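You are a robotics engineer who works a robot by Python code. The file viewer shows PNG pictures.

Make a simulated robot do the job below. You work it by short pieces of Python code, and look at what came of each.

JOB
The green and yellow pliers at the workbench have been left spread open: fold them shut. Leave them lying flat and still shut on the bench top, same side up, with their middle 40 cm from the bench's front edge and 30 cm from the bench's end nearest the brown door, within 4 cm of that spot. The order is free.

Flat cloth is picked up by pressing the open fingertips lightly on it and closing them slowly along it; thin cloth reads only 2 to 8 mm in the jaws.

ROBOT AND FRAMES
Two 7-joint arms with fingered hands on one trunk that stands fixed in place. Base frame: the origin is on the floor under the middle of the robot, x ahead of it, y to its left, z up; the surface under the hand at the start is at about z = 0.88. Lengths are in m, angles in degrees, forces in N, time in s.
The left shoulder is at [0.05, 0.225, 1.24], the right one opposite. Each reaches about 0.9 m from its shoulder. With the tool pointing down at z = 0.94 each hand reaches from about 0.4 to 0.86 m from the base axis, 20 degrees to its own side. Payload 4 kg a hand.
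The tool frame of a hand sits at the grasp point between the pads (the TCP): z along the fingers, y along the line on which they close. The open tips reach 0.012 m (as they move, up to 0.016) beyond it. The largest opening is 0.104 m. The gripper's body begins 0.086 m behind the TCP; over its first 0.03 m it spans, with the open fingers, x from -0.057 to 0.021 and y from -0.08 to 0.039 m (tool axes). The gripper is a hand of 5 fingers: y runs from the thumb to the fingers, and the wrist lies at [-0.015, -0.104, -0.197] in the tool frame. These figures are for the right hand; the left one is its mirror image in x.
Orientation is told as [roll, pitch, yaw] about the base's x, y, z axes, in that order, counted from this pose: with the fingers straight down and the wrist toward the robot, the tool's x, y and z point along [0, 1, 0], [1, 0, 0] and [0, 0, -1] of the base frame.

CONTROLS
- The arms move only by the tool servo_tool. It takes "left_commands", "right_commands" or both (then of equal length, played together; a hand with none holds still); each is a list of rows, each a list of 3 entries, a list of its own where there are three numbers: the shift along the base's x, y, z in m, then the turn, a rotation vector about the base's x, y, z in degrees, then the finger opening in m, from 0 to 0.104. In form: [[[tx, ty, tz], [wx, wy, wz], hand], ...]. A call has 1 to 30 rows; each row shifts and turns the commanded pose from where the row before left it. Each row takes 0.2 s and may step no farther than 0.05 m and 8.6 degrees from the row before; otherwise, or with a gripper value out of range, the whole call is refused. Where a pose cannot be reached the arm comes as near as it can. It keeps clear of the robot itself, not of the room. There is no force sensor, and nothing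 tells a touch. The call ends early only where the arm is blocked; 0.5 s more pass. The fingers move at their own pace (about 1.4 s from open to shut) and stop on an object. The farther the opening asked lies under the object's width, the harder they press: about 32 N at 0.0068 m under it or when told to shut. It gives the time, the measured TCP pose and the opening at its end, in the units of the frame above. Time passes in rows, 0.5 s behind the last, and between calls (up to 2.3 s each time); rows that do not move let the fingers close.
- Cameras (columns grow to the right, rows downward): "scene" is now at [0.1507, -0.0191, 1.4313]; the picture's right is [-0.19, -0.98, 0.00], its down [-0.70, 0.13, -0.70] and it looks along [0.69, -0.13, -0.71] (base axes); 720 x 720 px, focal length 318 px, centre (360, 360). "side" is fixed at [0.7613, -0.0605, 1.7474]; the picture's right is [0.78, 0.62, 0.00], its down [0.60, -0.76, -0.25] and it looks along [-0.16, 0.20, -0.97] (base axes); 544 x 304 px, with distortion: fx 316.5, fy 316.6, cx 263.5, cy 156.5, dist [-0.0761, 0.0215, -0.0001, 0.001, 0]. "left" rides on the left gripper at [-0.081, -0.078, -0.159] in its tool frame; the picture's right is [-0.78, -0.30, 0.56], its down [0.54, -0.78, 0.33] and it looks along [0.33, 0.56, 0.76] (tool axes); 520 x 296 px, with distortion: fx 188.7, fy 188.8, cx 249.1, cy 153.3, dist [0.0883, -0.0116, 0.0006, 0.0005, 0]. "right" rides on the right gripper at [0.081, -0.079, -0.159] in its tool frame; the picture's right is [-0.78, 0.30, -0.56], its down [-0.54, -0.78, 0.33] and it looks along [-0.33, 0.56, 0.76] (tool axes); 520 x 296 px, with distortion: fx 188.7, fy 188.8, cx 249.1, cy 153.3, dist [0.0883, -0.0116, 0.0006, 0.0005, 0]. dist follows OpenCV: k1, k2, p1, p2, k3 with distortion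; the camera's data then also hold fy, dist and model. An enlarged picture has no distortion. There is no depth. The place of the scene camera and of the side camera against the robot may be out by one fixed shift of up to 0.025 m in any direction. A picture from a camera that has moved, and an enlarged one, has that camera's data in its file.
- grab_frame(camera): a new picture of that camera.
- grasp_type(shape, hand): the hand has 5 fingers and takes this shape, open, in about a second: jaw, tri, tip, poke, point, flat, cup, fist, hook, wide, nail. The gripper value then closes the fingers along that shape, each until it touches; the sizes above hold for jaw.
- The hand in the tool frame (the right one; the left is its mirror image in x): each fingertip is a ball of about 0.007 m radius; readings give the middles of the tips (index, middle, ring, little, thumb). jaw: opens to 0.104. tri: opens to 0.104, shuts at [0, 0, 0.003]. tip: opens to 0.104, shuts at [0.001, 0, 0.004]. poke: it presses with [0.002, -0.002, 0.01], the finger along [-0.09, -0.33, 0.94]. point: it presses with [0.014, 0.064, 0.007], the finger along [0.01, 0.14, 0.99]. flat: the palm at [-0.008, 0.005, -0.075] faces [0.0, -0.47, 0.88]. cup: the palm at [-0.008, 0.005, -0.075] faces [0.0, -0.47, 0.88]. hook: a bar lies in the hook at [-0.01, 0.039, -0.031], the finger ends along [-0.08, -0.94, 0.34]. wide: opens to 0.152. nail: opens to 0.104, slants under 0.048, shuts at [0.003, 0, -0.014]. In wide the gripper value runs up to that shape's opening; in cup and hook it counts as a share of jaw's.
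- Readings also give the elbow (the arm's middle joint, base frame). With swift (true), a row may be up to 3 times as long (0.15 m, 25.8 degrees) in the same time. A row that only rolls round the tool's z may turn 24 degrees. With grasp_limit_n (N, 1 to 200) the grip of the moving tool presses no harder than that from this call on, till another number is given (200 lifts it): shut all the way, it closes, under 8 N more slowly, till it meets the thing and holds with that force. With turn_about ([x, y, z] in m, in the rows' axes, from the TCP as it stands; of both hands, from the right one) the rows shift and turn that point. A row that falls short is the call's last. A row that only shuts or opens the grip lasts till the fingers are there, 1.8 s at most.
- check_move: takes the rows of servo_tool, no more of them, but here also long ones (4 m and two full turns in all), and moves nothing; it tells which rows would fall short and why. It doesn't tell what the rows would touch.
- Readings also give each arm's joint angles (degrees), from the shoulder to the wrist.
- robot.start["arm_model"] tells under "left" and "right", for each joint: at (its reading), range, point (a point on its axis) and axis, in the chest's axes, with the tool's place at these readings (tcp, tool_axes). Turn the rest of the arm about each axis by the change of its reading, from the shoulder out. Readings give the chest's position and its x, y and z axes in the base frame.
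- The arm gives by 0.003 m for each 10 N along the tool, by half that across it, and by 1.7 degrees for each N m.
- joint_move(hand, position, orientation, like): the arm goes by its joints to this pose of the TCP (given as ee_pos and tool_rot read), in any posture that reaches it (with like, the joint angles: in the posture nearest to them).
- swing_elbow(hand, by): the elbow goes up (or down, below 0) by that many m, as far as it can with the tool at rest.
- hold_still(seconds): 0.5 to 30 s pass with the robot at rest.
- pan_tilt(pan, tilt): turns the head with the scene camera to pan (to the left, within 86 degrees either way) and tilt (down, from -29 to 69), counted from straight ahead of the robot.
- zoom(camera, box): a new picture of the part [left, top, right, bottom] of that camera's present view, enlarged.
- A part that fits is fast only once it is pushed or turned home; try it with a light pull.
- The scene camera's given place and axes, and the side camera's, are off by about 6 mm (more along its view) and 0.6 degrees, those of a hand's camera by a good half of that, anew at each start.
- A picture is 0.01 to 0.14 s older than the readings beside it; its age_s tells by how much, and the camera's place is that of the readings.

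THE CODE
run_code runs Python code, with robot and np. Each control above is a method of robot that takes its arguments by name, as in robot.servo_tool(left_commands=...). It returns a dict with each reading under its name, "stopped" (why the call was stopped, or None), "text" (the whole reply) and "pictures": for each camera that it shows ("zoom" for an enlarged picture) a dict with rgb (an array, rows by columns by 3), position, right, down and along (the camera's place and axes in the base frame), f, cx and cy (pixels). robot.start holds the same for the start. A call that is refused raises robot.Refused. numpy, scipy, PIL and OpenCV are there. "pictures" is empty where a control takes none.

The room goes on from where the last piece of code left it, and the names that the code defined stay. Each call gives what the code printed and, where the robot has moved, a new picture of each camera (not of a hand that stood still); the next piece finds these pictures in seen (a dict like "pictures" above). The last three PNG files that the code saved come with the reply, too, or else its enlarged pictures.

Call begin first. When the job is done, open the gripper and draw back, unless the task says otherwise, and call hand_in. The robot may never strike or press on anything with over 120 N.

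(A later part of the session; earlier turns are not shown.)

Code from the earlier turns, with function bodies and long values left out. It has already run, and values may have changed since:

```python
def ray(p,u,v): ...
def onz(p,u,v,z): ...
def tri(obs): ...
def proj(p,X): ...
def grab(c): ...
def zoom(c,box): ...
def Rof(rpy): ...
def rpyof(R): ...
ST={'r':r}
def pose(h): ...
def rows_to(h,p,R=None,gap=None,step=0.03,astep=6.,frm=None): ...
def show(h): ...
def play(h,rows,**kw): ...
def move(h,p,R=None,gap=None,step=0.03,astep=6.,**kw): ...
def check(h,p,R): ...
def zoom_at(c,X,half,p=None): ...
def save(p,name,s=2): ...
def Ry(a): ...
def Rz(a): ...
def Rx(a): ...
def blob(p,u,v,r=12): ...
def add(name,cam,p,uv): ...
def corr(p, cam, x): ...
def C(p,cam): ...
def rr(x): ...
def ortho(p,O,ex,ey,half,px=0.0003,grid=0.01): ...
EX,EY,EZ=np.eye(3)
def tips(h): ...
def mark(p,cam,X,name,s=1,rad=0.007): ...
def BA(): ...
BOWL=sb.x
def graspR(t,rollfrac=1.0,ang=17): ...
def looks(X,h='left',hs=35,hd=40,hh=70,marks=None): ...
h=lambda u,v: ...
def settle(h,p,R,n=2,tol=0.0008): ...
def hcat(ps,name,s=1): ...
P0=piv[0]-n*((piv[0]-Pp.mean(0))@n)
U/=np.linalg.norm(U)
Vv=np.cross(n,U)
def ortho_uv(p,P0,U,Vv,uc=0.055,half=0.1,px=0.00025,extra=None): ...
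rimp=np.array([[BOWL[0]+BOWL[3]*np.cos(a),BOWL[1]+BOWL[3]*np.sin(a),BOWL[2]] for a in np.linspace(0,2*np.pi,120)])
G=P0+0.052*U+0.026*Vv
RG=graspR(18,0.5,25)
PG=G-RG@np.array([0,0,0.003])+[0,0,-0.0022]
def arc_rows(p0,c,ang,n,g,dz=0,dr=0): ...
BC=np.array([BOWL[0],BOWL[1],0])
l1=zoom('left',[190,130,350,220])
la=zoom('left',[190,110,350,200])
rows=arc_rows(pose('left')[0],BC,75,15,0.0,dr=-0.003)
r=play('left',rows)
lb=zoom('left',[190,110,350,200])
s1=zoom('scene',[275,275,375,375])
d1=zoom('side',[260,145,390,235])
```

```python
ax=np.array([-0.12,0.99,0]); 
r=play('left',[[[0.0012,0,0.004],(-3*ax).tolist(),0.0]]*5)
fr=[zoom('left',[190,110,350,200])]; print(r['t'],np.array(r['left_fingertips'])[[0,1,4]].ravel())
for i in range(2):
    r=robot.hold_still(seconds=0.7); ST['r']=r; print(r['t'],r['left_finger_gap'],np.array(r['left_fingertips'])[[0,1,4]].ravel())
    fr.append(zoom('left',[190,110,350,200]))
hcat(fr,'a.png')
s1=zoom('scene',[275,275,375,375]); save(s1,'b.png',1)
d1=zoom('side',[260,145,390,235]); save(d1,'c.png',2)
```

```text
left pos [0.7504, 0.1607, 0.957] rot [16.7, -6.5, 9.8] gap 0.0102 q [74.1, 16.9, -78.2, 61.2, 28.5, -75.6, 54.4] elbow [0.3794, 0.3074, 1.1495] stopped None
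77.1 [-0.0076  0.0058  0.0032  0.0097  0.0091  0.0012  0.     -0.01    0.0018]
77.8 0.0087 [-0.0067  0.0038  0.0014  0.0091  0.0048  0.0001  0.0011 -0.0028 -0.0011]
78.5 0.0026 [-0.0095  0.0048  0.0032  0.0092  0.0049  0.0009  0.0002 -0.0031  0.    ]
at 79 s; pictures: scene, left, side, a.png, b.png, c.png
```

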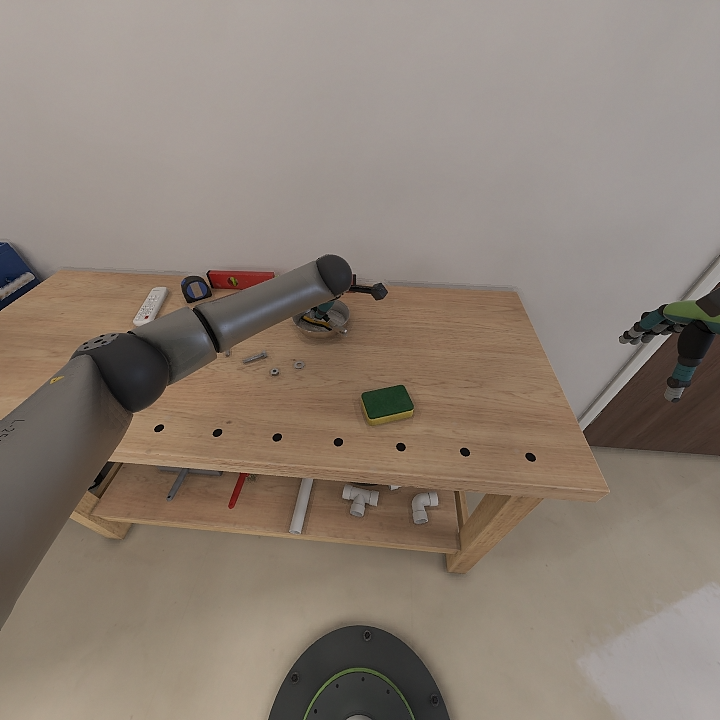

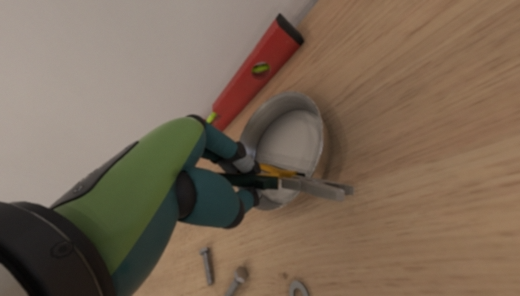

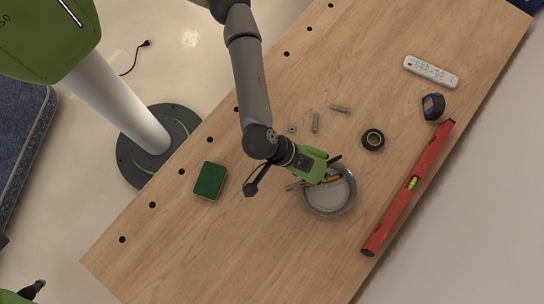

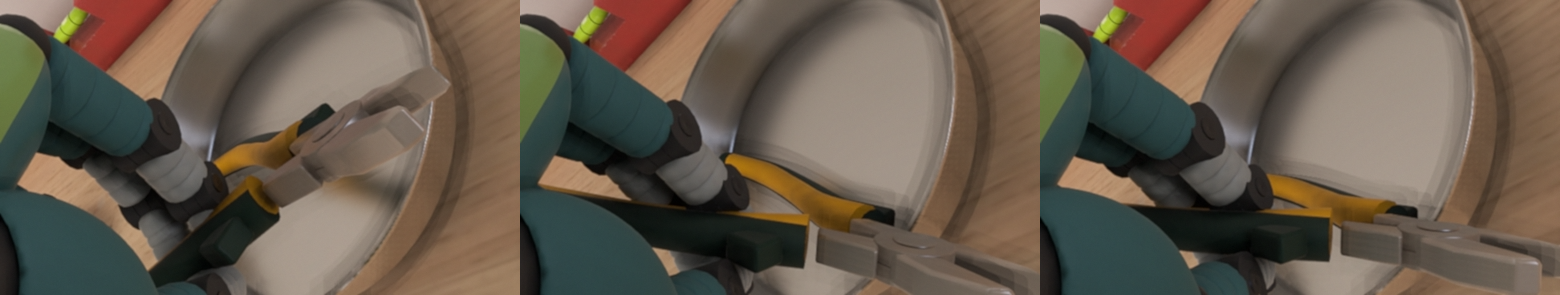

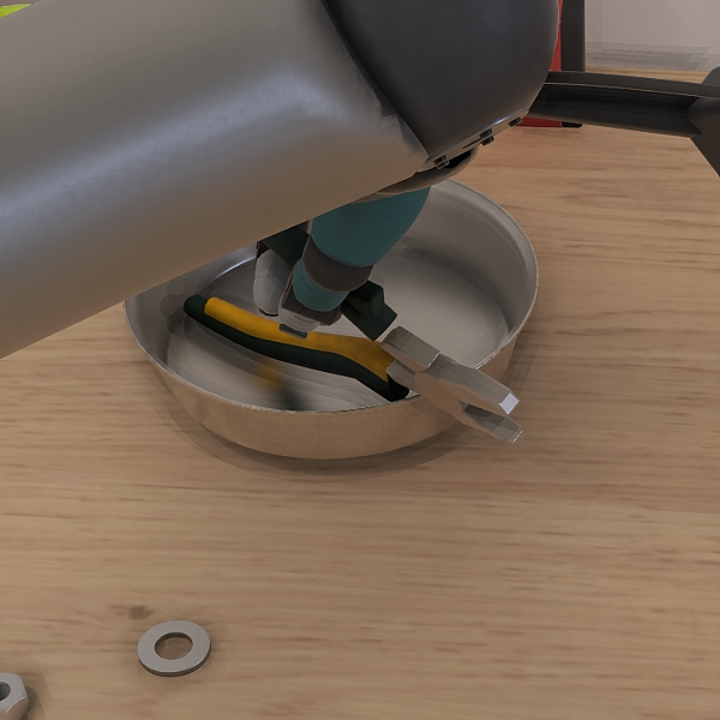

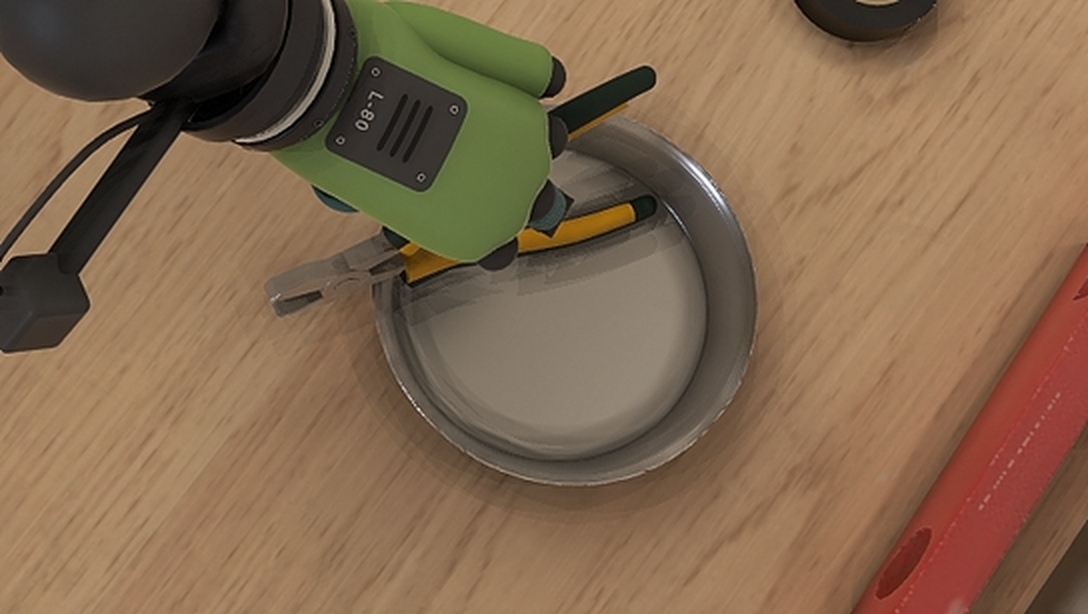

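```python
print('tR',tri([(C(s1,'scene'),197,308),(C(d1,'side'),*h(645,207))]))
print('piv',tri([(C(s1,'scene'),443,383),(C(d1,'side'),*h(366,268))]))
print('jawTop',tri([(C(s1,'scene'),511,402),(C(d1,'side'),*h(271,294))]))
print('jawLow',tri([(C(s1,'scene'),516,433),(C(d1,'side'),*h(281,310))]))
print('fR',tri([(C(s1,'scene'),397,378),(C(d1,'side'),*h(408,270))]))
for z in (0.98,0.99,1.0,1.01): print(onz(C(d1,'side'),*h(645,78),z))
print(tips('left'))
l1=zoom('left',[170,110,390,235]); save(l1,'a.png',2)
mark(d1,'side',rimp[::3],'b.png',2,0.0005)
```

```text
tR (array([0.8179, 0.2177, 0.8984]), [0.0002, 0.0002])
piv (array([0.7452, 0.1174, 0.9298]), [0.0036, 0.0036])
jawTop (array([0.7232, 0.0881, 0.941 ]), [0.0003, 0.0003])
jawLow (array([0.7292, 0.0882, 0.9225]), [0.0009, 0.0009])
fR (array([0.7583, 0.1325, 0.9194]), [0.0003, 0.0003])
[0.7842 0.2317 0.98  ]
[0.7839 0.228  0.99  ]
[0.7835 0.2244 1.    ]
[0.7831 0.2207 1.01  ]
[[0.7571 0.1548 0.9522]
 [0.7534 0.1716 0.9597]
 [0.7382 0.1645 1.0267]
 [0.7345 0.1741 1.0349]
 [0.7473 0.1616 0.9571]]
at 79 s; pictures: a.png, b.png
```

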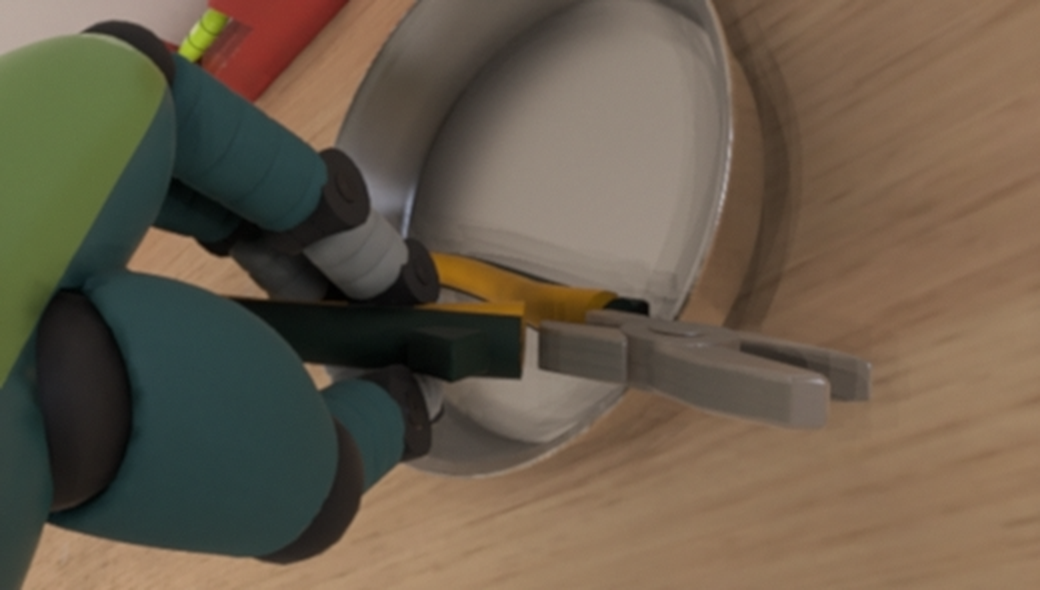

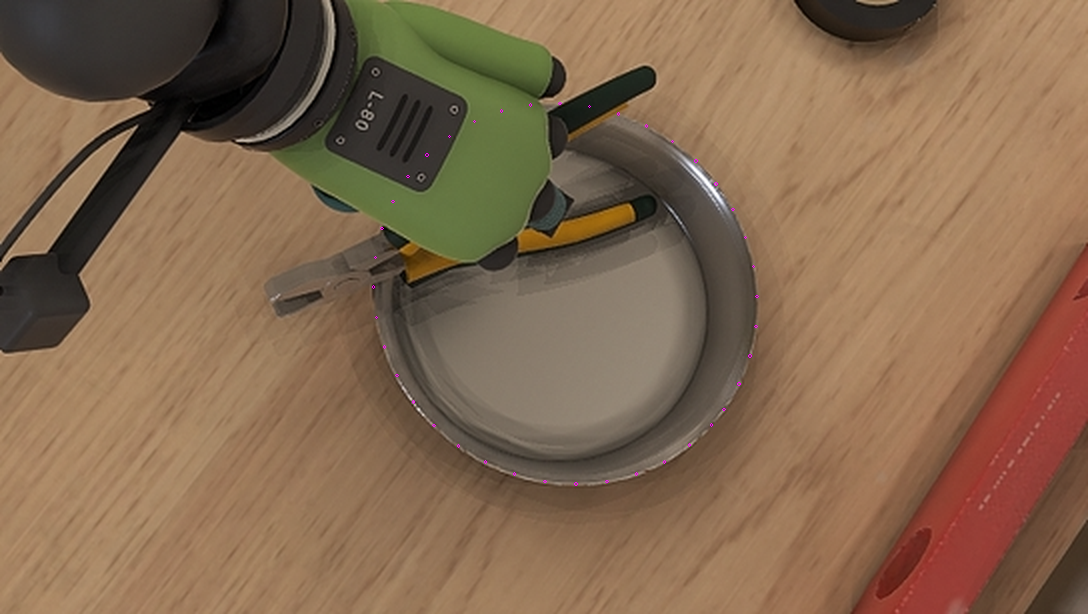

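```python
print('fL',tri([(C(s1,'scene'),386,333),(C(l1,'left'),*h(523,348))]))
print('guard',tri([(C(s1,'scene'),368,290),(C(l1,'left'),*h(447,352))]))
print('piv',tri([(C(d1,'side'),*h(372,275)),(C(l1,'left'),*h(678,330))]))
lat=np.array([-0.81,0.58,0]); rho=0.046
ph=np.radians(np.linspace(20,52,7)); rows=[]
for a,b in zip(ph[:-1],ph[1:]):
    d=rho*((np.sin(b)-np.sin(a))*lat*0.9+(np.cos(b)-np.cos(a))*EZ); rows.append([d.tolist(),(1.2*ax).tolist(),0.0])
r=play('left',rows,grasp_limit_n=10)
print(tips('left'))
s1=zoom('scene',[275,275,375,375]); save(s1,'b.png',1)
d1=zoom('side',[260,145,390,235]); save(d1,'c.png',2)
l1=zoom('left',[170,110,390,235]); save(l1,'a.png',2)
```

```text
fL (array([0.7459, 0.1326, 0.9499]), [0.0009, 0.0009])
guard (array([0.7439, 0.1364, 0.9675]), [0.0005, 0.0005])
piv (array([0.7496, 0.1212, 0.919 ]), [0.0018, 0.0018])
left pos [0.7357, 0.1745, 0.9422] rot [17.3, 0.6, 9.6] gap 0.0006 q [73.6, 17.3, -76.7, 59.1, 33.9, -77.5, 48.8] elbow [0.3773, 0.31, 1.1511] stopped None
[[0.7409 0.1684 0.9355]
 [0.7383 0.1855 0.944 ]
 [0.732  0.1778 1.0125]
 [0.7295 0.1876 1.0209]
 [0.7323 0.175  0.9416]]
at 80 s; pictures: scene, left, side, b.png, c.png, a.png
```

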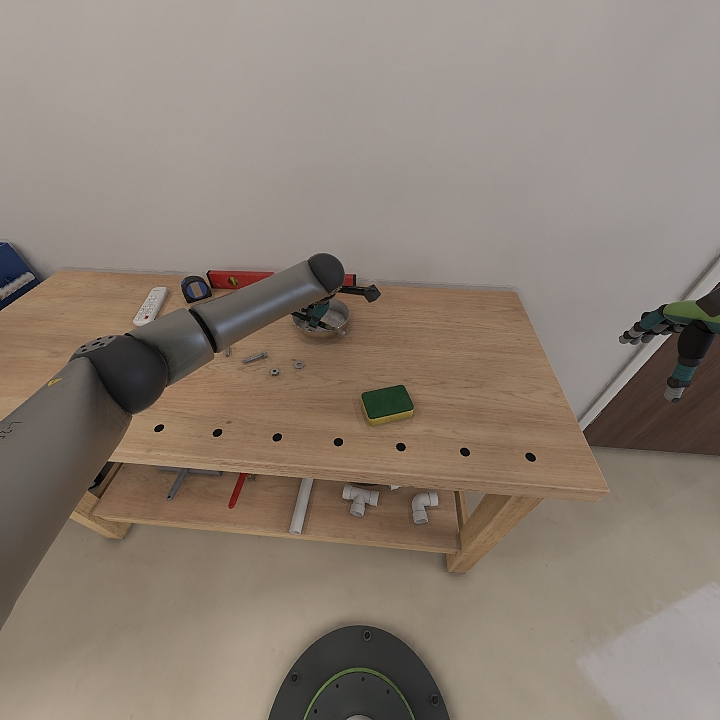

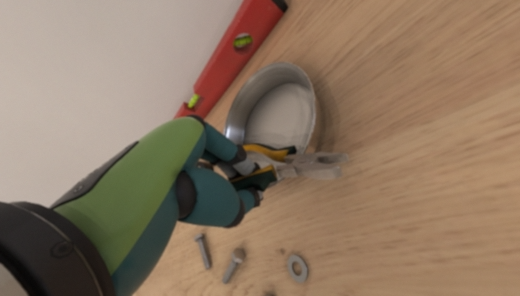

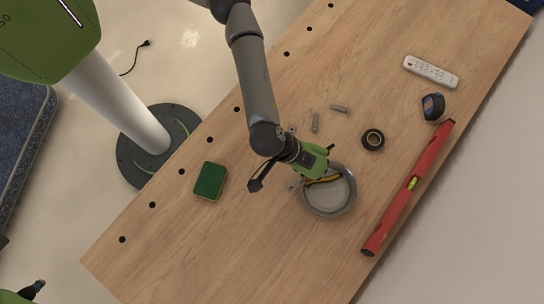

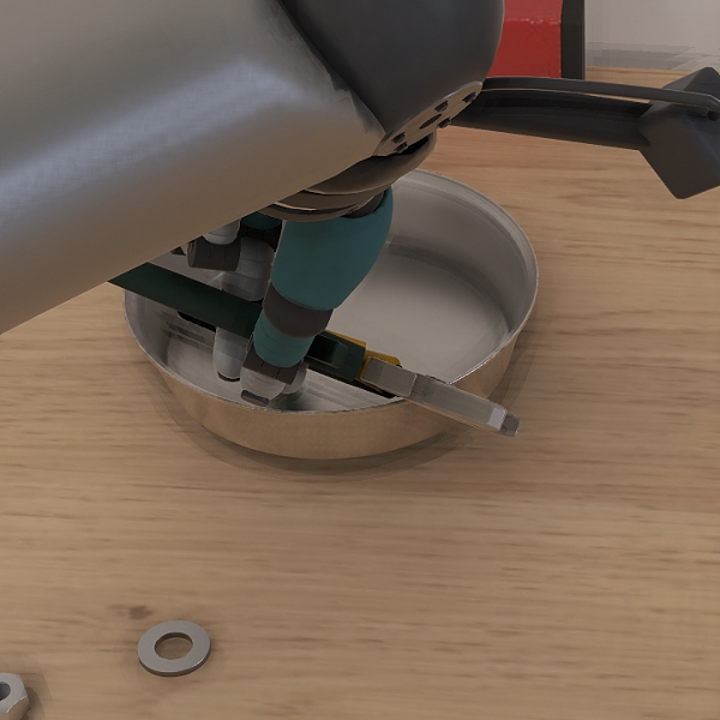

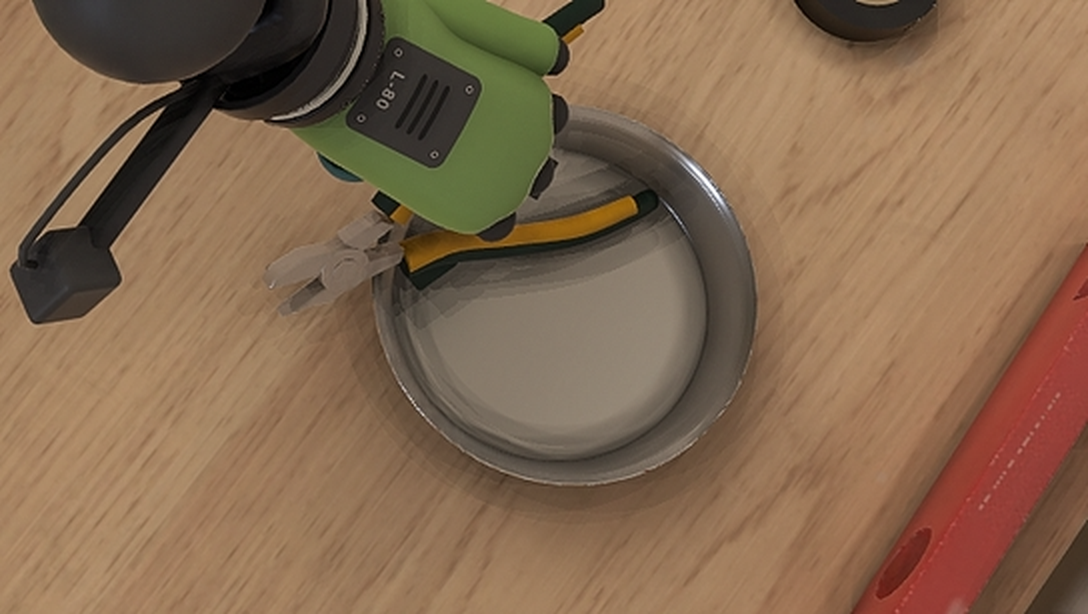

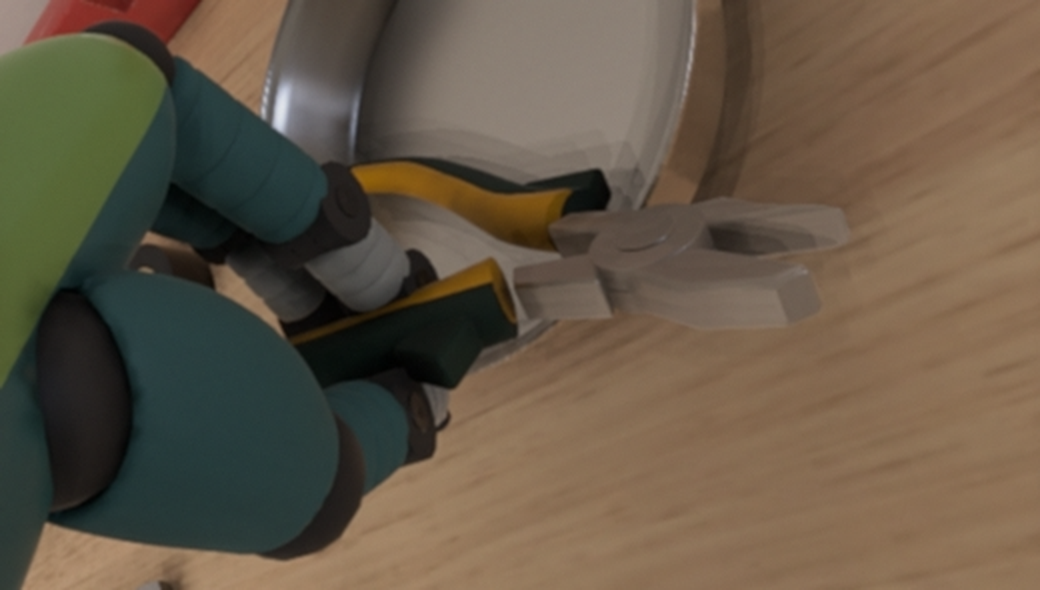

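```python
r=play('left',[[[0.001,-0.0005,0.0],[0,0,0],g] for g in (0.004,0.004,0.008,0.008)])
print(r['left_fingertips']); print(tips('left'))
s1=zoom('scene',[275,275,375,375]); save(s1,'b.png',1)
d1=zoom('side',[260,135,390,225]); save(d1,'c.png',2)
l1=zoom('left',[170,110,390,235]); save(l1,'a.png',2)
```

```text
left pos [0.7395, 0.1722, 0.9419] rot [17.2, 0.6, 9.7] gap 0.0069 q [73.8, 16.3, -76.6, 57.3, 33.9, -76.8, 48.2] elbow [0.3798, 0.3047, 1.1474] stopped None
[[-0.009, 0.0084, 0.0042], [0.0087, 0.0068, 0.0012], [0.0246, -0.0038, -0.0659], [0.0367, -0.0048, -0.071], [0.0006, -0.0081, 0.002]]
[[0.7489 0.1664 0.9351]
 [0.7448 0.1819 0.9433]
 [0.7358 0.1756 1.0122]
 [0.7332 0.1854 1.0206]
 [0.7313 0.172  0.9403]]
at 81 s; pictures: scene, left, side, b.png, c.png, a.png
```

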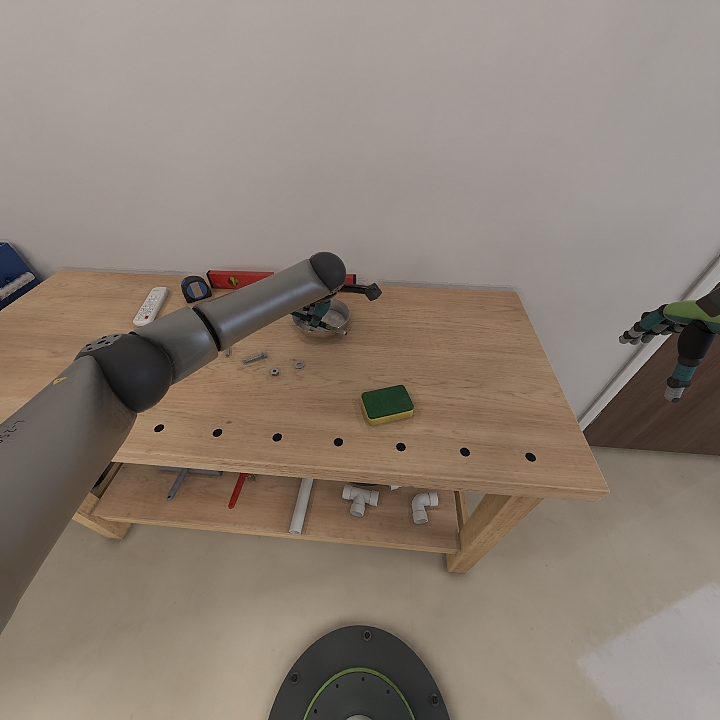

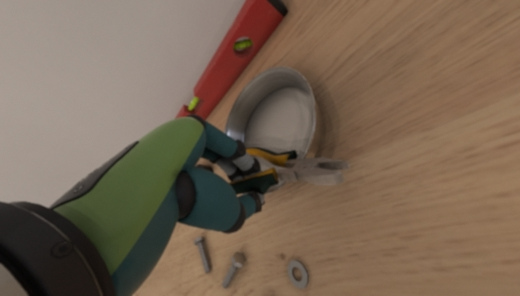

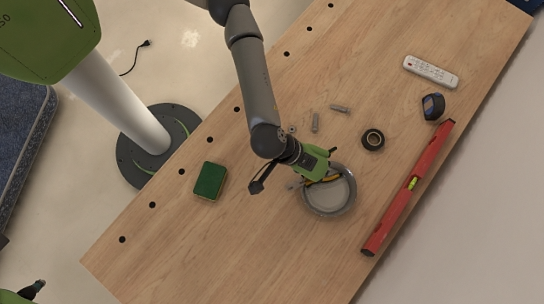

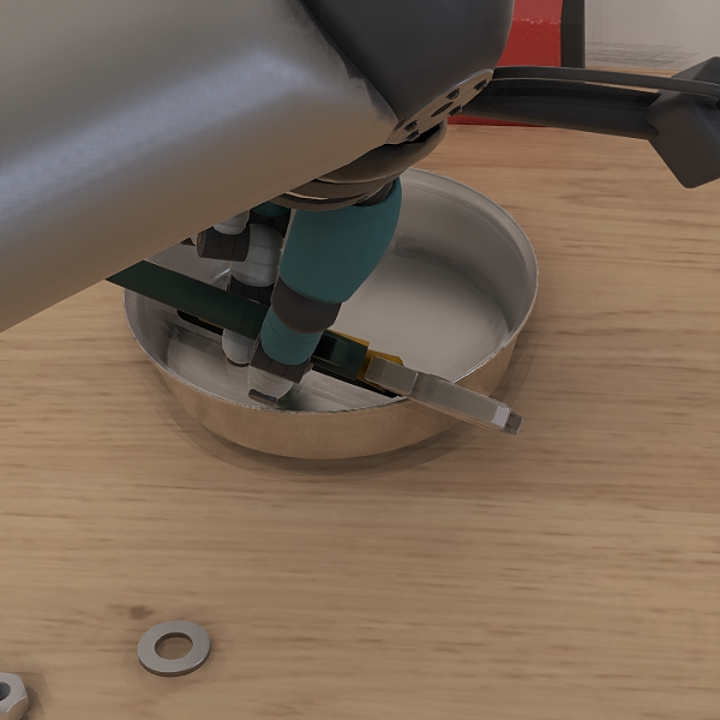

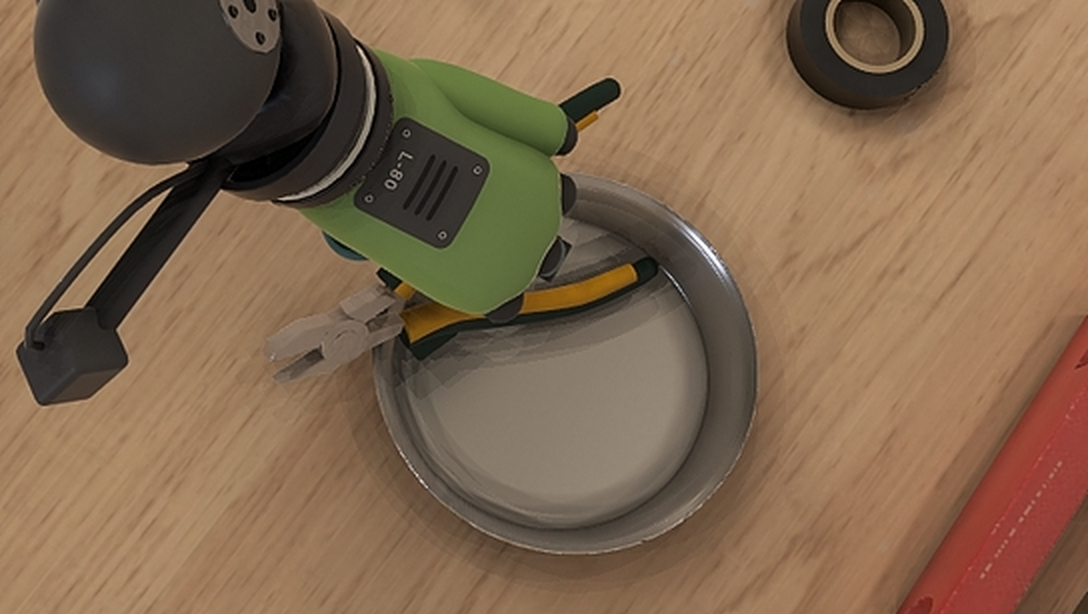

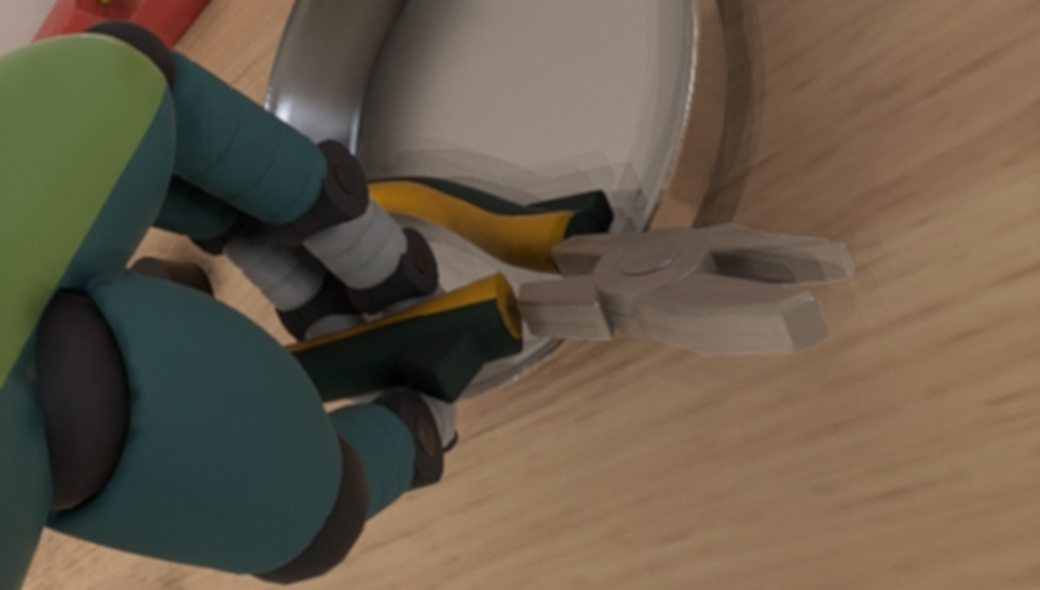

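```python
print('fL',tri([(C(s1,'scene'),364,362),(C(l1,'left'),*h(508,312)),(C(d1,'side'),*h(393,283))]))
print('guard',tri([(C(s1,'scene'),330,352),(C(l1,'left'),*h(445,370))]))
print('piv',tri([(C(d1,'side'),*h(349,341)),(C(l1,'left'),*h(650,258))]))
print('tR',onz(C(d1,'side'),*h(646,268),0.8985))
for z in (0.96,0.97,0.98): print(onz(C(d1,'side'),*h(608,90),z))
# a point on the held handle, 25 mm behind the guard: silhouette planes of two views
def plane(p,a,b):
    o,d1_=ray(p,*a); _,d2_=ray(p,*b); nn=np.cross(d1_,d2_); nn/=np.linalg.norm(nn); return nn,nn@o
n1,c1=plane(C(s1,'scene'),(255,320),(364,362)); n2,c2=plane(C(l1,'left'),h(320,372),h(508,312))
for y in (0.14,0.16,0.17,0.18): print(np.linalg.solve(np.array([n1,n2,EY]),[c1,c2,y]))
```

```text
fL (array([0.7411, 0.1408, 0.9406]), [0.0014, 0.0006, 0.0009])
guard (array([0.7322, 0.1491, 0.9516]), [0.0009, 0.0009])
piv (array([0.7412, 0.115 , 0.9318]), [0.0001, 0.0001])
tR [0.8163 0.2199 0.8985]
[0.761  0.2482 0.96  ]
[0.761  0.2445 0.97  ]
[0.7609 0.2407 0.98  ]
[0.7417 0.14   0.9395]
[0.7426 0.16   0.9474]
[0.7431 0.17   0.9513]
[0.7436 0.18   0.9552]
at 81 s; pictures: none, as the robot has not moved
```

```python
r=play('left',[[[0,0,0.0],[0,0,0],0.014],[[0,0,0.001],[0,0,0],0.018],[[0,0.0005,0.002],[0,0,0],0.018],[[0,0.0005,0.002],[0,0,0],0.018],[[0,0,0.002],[0,0,0],0.018]])
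print(r['left_fingertips']); print(tips('left'))
s1=zoom('scene',[275,275,375,375]); save(s1,'b.png',1)
d1=zoom('side',[260,135,390,225]); save(d1,'c.png',2)
l1=zoom('left',[170,110,390,235]); save(l1,'a.png',2)
```

```text
left pos [0.7399, 0.1728, 0.9491] rot [17.3, 0.4, 9.7] gap 0.019 q [74.2, 16.6, -76.3, 57.8, 34.1, -77.4, 47.9] elbow [0.3769, 0.3057, 1.1521] stopped None
[[-0.0088, 0.0164, 0.0037], [0.0083, 0.016, 0.0044], [0.0246, -0.0071, -0.0558], [0.0368, -0.0084, -0.0606], [0.0002, -0.0177, 0.0037]]
[[0.7573 0.1684 0.9428]
 [0.7541 0.1846 0.9473]
 [0.7322 0.1785 1.0097]
 [0.7292 0.1883 1.018 ]
 [0.7222 0.1711 0.9458]]
at 83 s; pictures: scene, left, side, b.png, c.png, a.png
```

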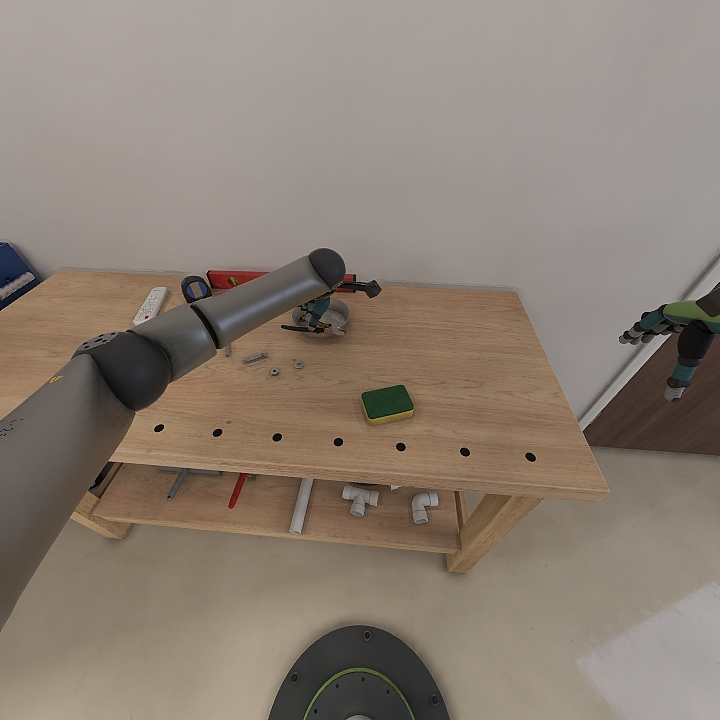

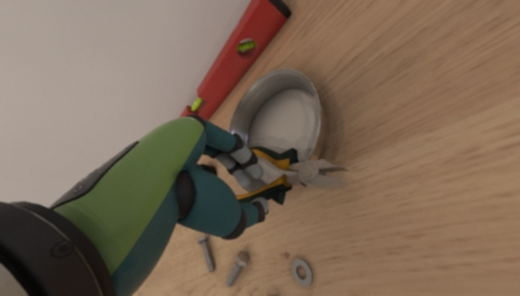

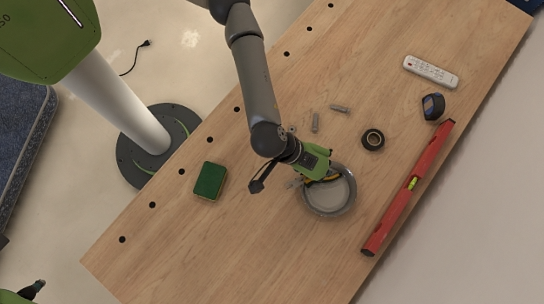

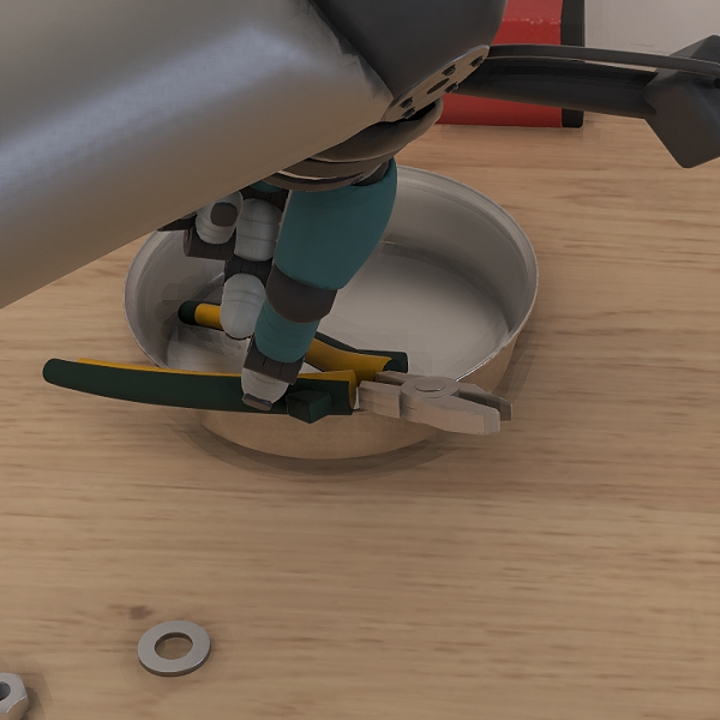

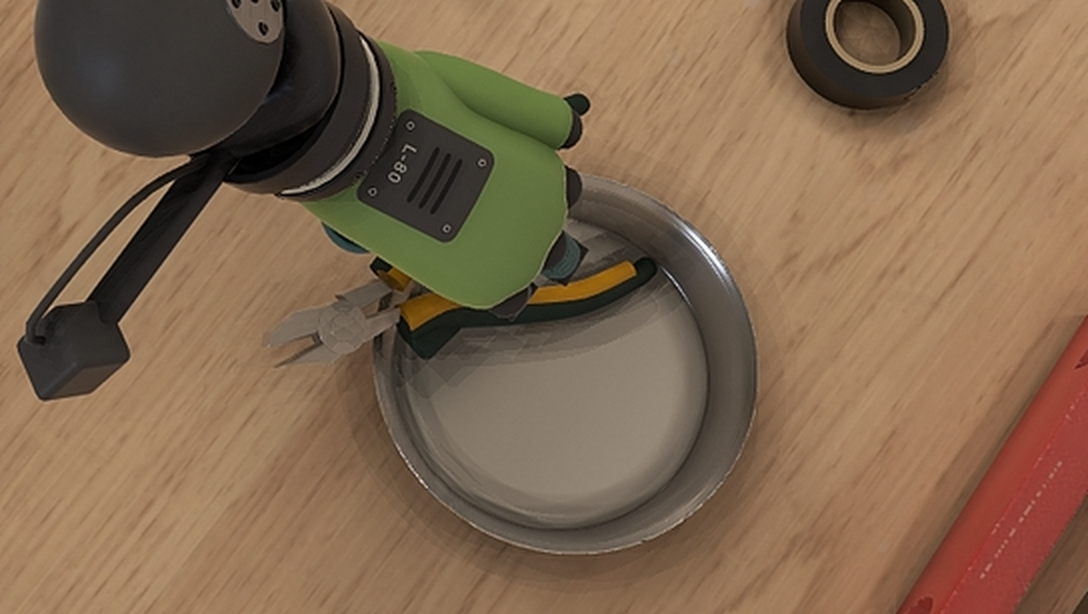

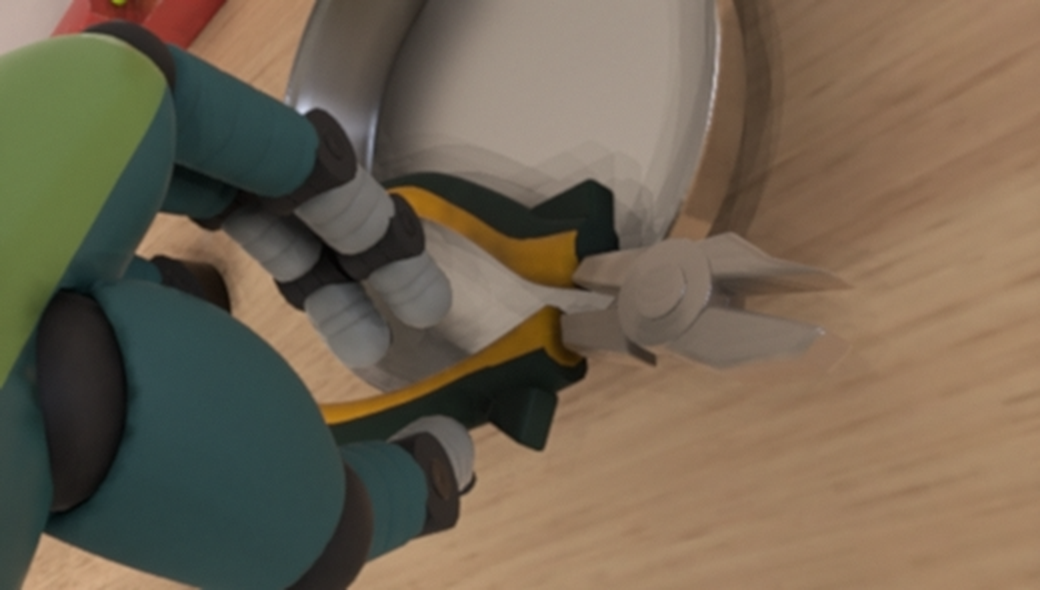

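```python
s2=zoom('scene',[275,275,375,375]); l2=zoom('left',[170,110,390,235])
print(np.abs(s2['rgb'].astype(float)-s1['rgb']).mean())
save(s2,'b.png',1); save(l2,'a.png',2)
print('fL',tri([(C(s1,'scene'),353,393),(C(l1,'left'),*h(567,343)),(C(d1,'side'),*h(388,280))]))
print('guard',tri([(C(s1,'scene'),309,415),(C(l1,'left'),*h(547,420))]))
print('piv',tri([(C(s1,'scene'),429,385),(C(d1,'side'),*h(343,328)),(C(l1,'left'),*h(659,290))]))
print('tL',tri([(C(s1,'scene'),54,371),(C(d1,'side'),*h(578,105))]))
print('tR',tri([(C(s1,'scene'),189,313),(C(d1,'side'),*h(645,268))]))
n1,c1=plane(C(s1,'scene'),(230,394),(353,393)); n2,c2=plane(C(l1,'left'),h(400,418),h(567,343))
for y in (0.14,0.16,0.17,0.18): X=np.linalg.solve(np.array([n1,n2,EY]),[c1,c2,y]); print(X,np.hypot(*(X[:2]-BOWL[:2])))
```

```text
0.7998752572016461
fL (array([0.738 , 0.1442, 0.9288]), [0.0005, 0.0008, 0.0006])
guard (array([0.7258, 0.1563, 0.9277]), [0.0006, 0.0006])
piv (array([0.7361, 0.1173, 0.9358]), [0.0004, 0.0005, 0.0007])
tL (array([0.7553, 0.2527, 0.9165]), [0.0006, 0.0006])
tR (array([0.816 , 0.2204, 0.8973]), [0.0003, 0.0003])
[0.737  0.14   0.9298] 0.07743956989706684
[0.7386 0.16   0.9268] 0.07205763032929381
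[0.7394 0.17   0.9254] 0.07135879409169807
[0.7403 0.18   0.9239] 0.07206407891031096
at 83 s; pictures: b.png, a.png
```

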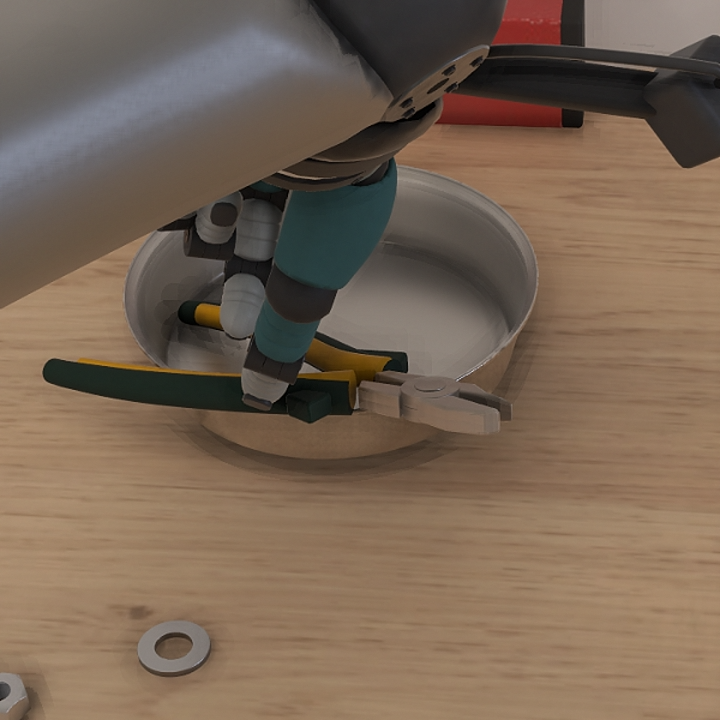

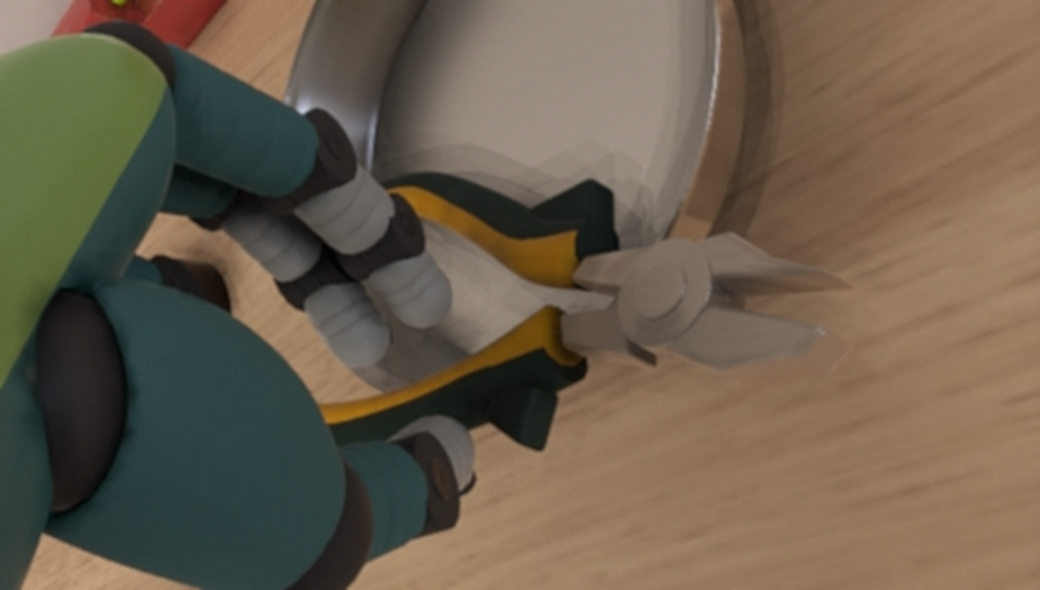

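```python
r=play('left',[[[0,0,0.012],[0,0,0],0.03]]*4)
move('left',[0.68,0.27,1.03],Rof([0,0,0]),gap=0.07,step=0.025)
m1=zoom('scene',[275,282,359,366]); save(m1,'a.png',1)
m2=zoom('side',[270,140,400,228]); save(m2,'b.png',2)
m3=zoom_at('left',np.array([0.77,0.175,0.92]),100); save(m3,'c.png')
```

```text
left pos [0.7407, 0.1711, 0.9964] rot [17.3, 0.4, 9.7] gap 0.0295 q [78.3, 17.3, -75.8, 59.7, 36.9, -81.2, 46.3] elbow [0.3853, 0.3104, 1.178] stopped None
left pos [0.6797, 0.2704, 1.0307] rot [-0.1, 0.0, 0.1] gap 0.0685 q [72.0, 44.9, -64.2, 84.9, 54.4, -71.2, 37.1] elbow [0.3013, 0.4568, 1.1682] stopped None
at 86 s; pictures: scene, left, side, a.png, b.png, c.png
```

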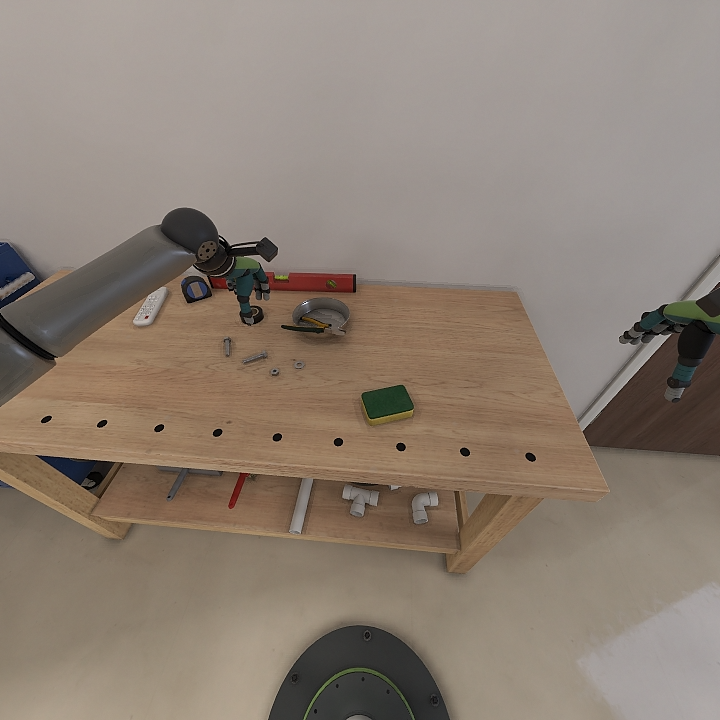

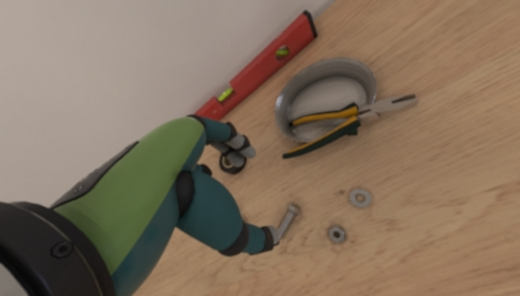

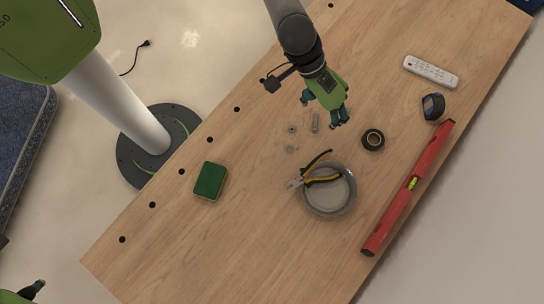

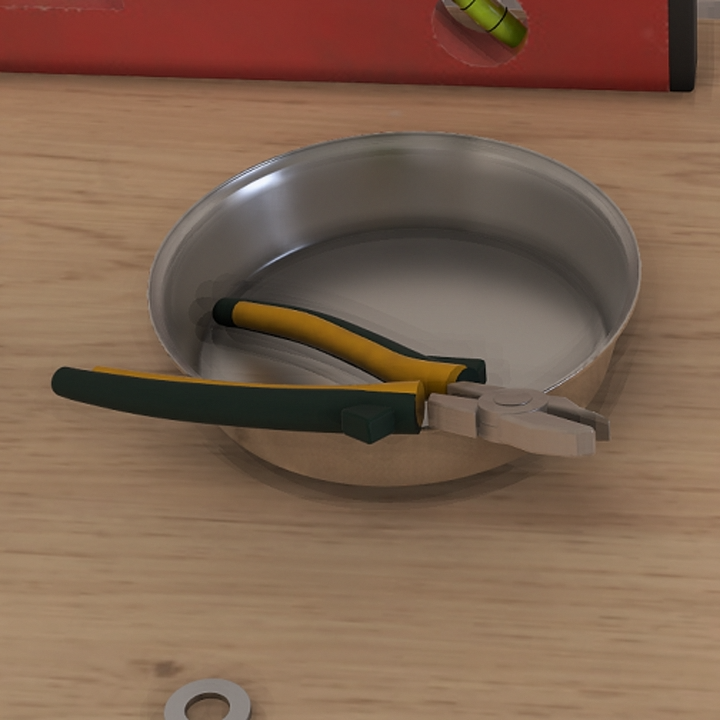

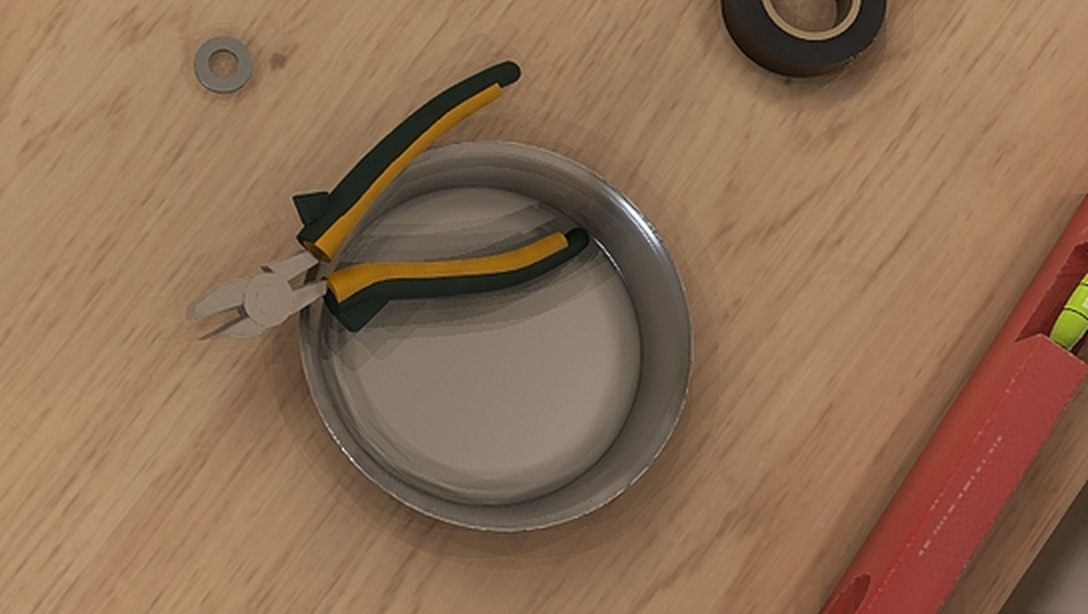

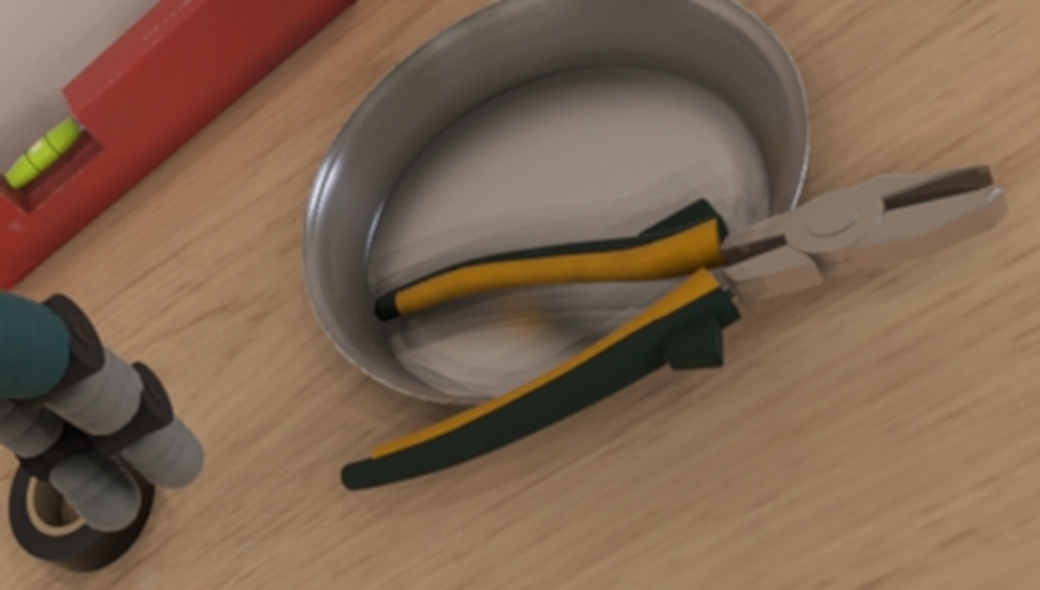

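```python
piv=tri([(C(m1,'scene'),513,397),(C(m2,'side'),*h(269,298)),(C(m3,'left'),*h(832,216))]);print('piv',piv)
fL=tri([(C(m1,'scene'),421,408),(C(m2,'side'),*h(313,250)),(C(m3,'left'),*h(725,293))]);print('fL',fL)
fR=tri([(C(m1,'scene'),462,385),(C(m2,'side'),*h(333,293)),(C(m3,'left'),*h(722,241))]);print('fR',fR)
tL=tri([(C(m1,'scene'),66,382),(C(m2,'side'),*h(508,73)),(C(m3,'left'),*h(355,476))]);print('tL',tL)
tR=tri([(C(m1,'scene'),226,311),(C(m2,'side'),*h(575,239)),(C(m3,'left'),*h(387,306))]);print('tR',tR)
Pp=np.array([fL[0],fR[0],tL[0],tR[0]]); n=np.linalg.svd(Pp-Pp.mean(0))[2][2]; n*=np.sign(n[2]); print('n',n,(Pp-Pp.mean(0))@n,(piv[0]-Pp.mean(0))@n)
P0=piv[0]-n*((piv[0]-Pp.mean(0))@n); U=(tL[0]+tR[0])/2-P0; U-=n*(U@n); U/=np.linalg.norm(U); Vv=np.cross(n,U); print(P0,U,Vv,np.linalg.norm(tL[0]-tR[0]))
ortho_uv(C(m2,'side'),P0,U,Vv,extra=rimp).save('a.png')
```

```text
piv (array([0.7362, 0.1173, 0.9358]), [0.0007, 0.0003, 0.0005])
fL (array([0.7378, 0.1442, 0.9283]), [0.0007, 0.0001, 0.0006])
fR (array([0.7535, 0.1357, 0.9245]), [0.0013, 0.0008, 0.0007])
tL (array([0.7556, 0.2529, 0.9164]), [0.0001, 0.001, 0.001])
tR (array([0.8158, 0.2201, 0.8986]), [0.0004, 0.001, 0.001])
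n [0.3087 0.0576 0.9494] [-0.0004  0.0004  0.0001 -0.0001] 0.004692548558348596
[0.7348 0.117  0.9313] [ 0.3856  0.9049 -0.1803] [-0.8695  0.4218  0.2571] 0.07089471651504042
at 86 s; pictures: a.png
```

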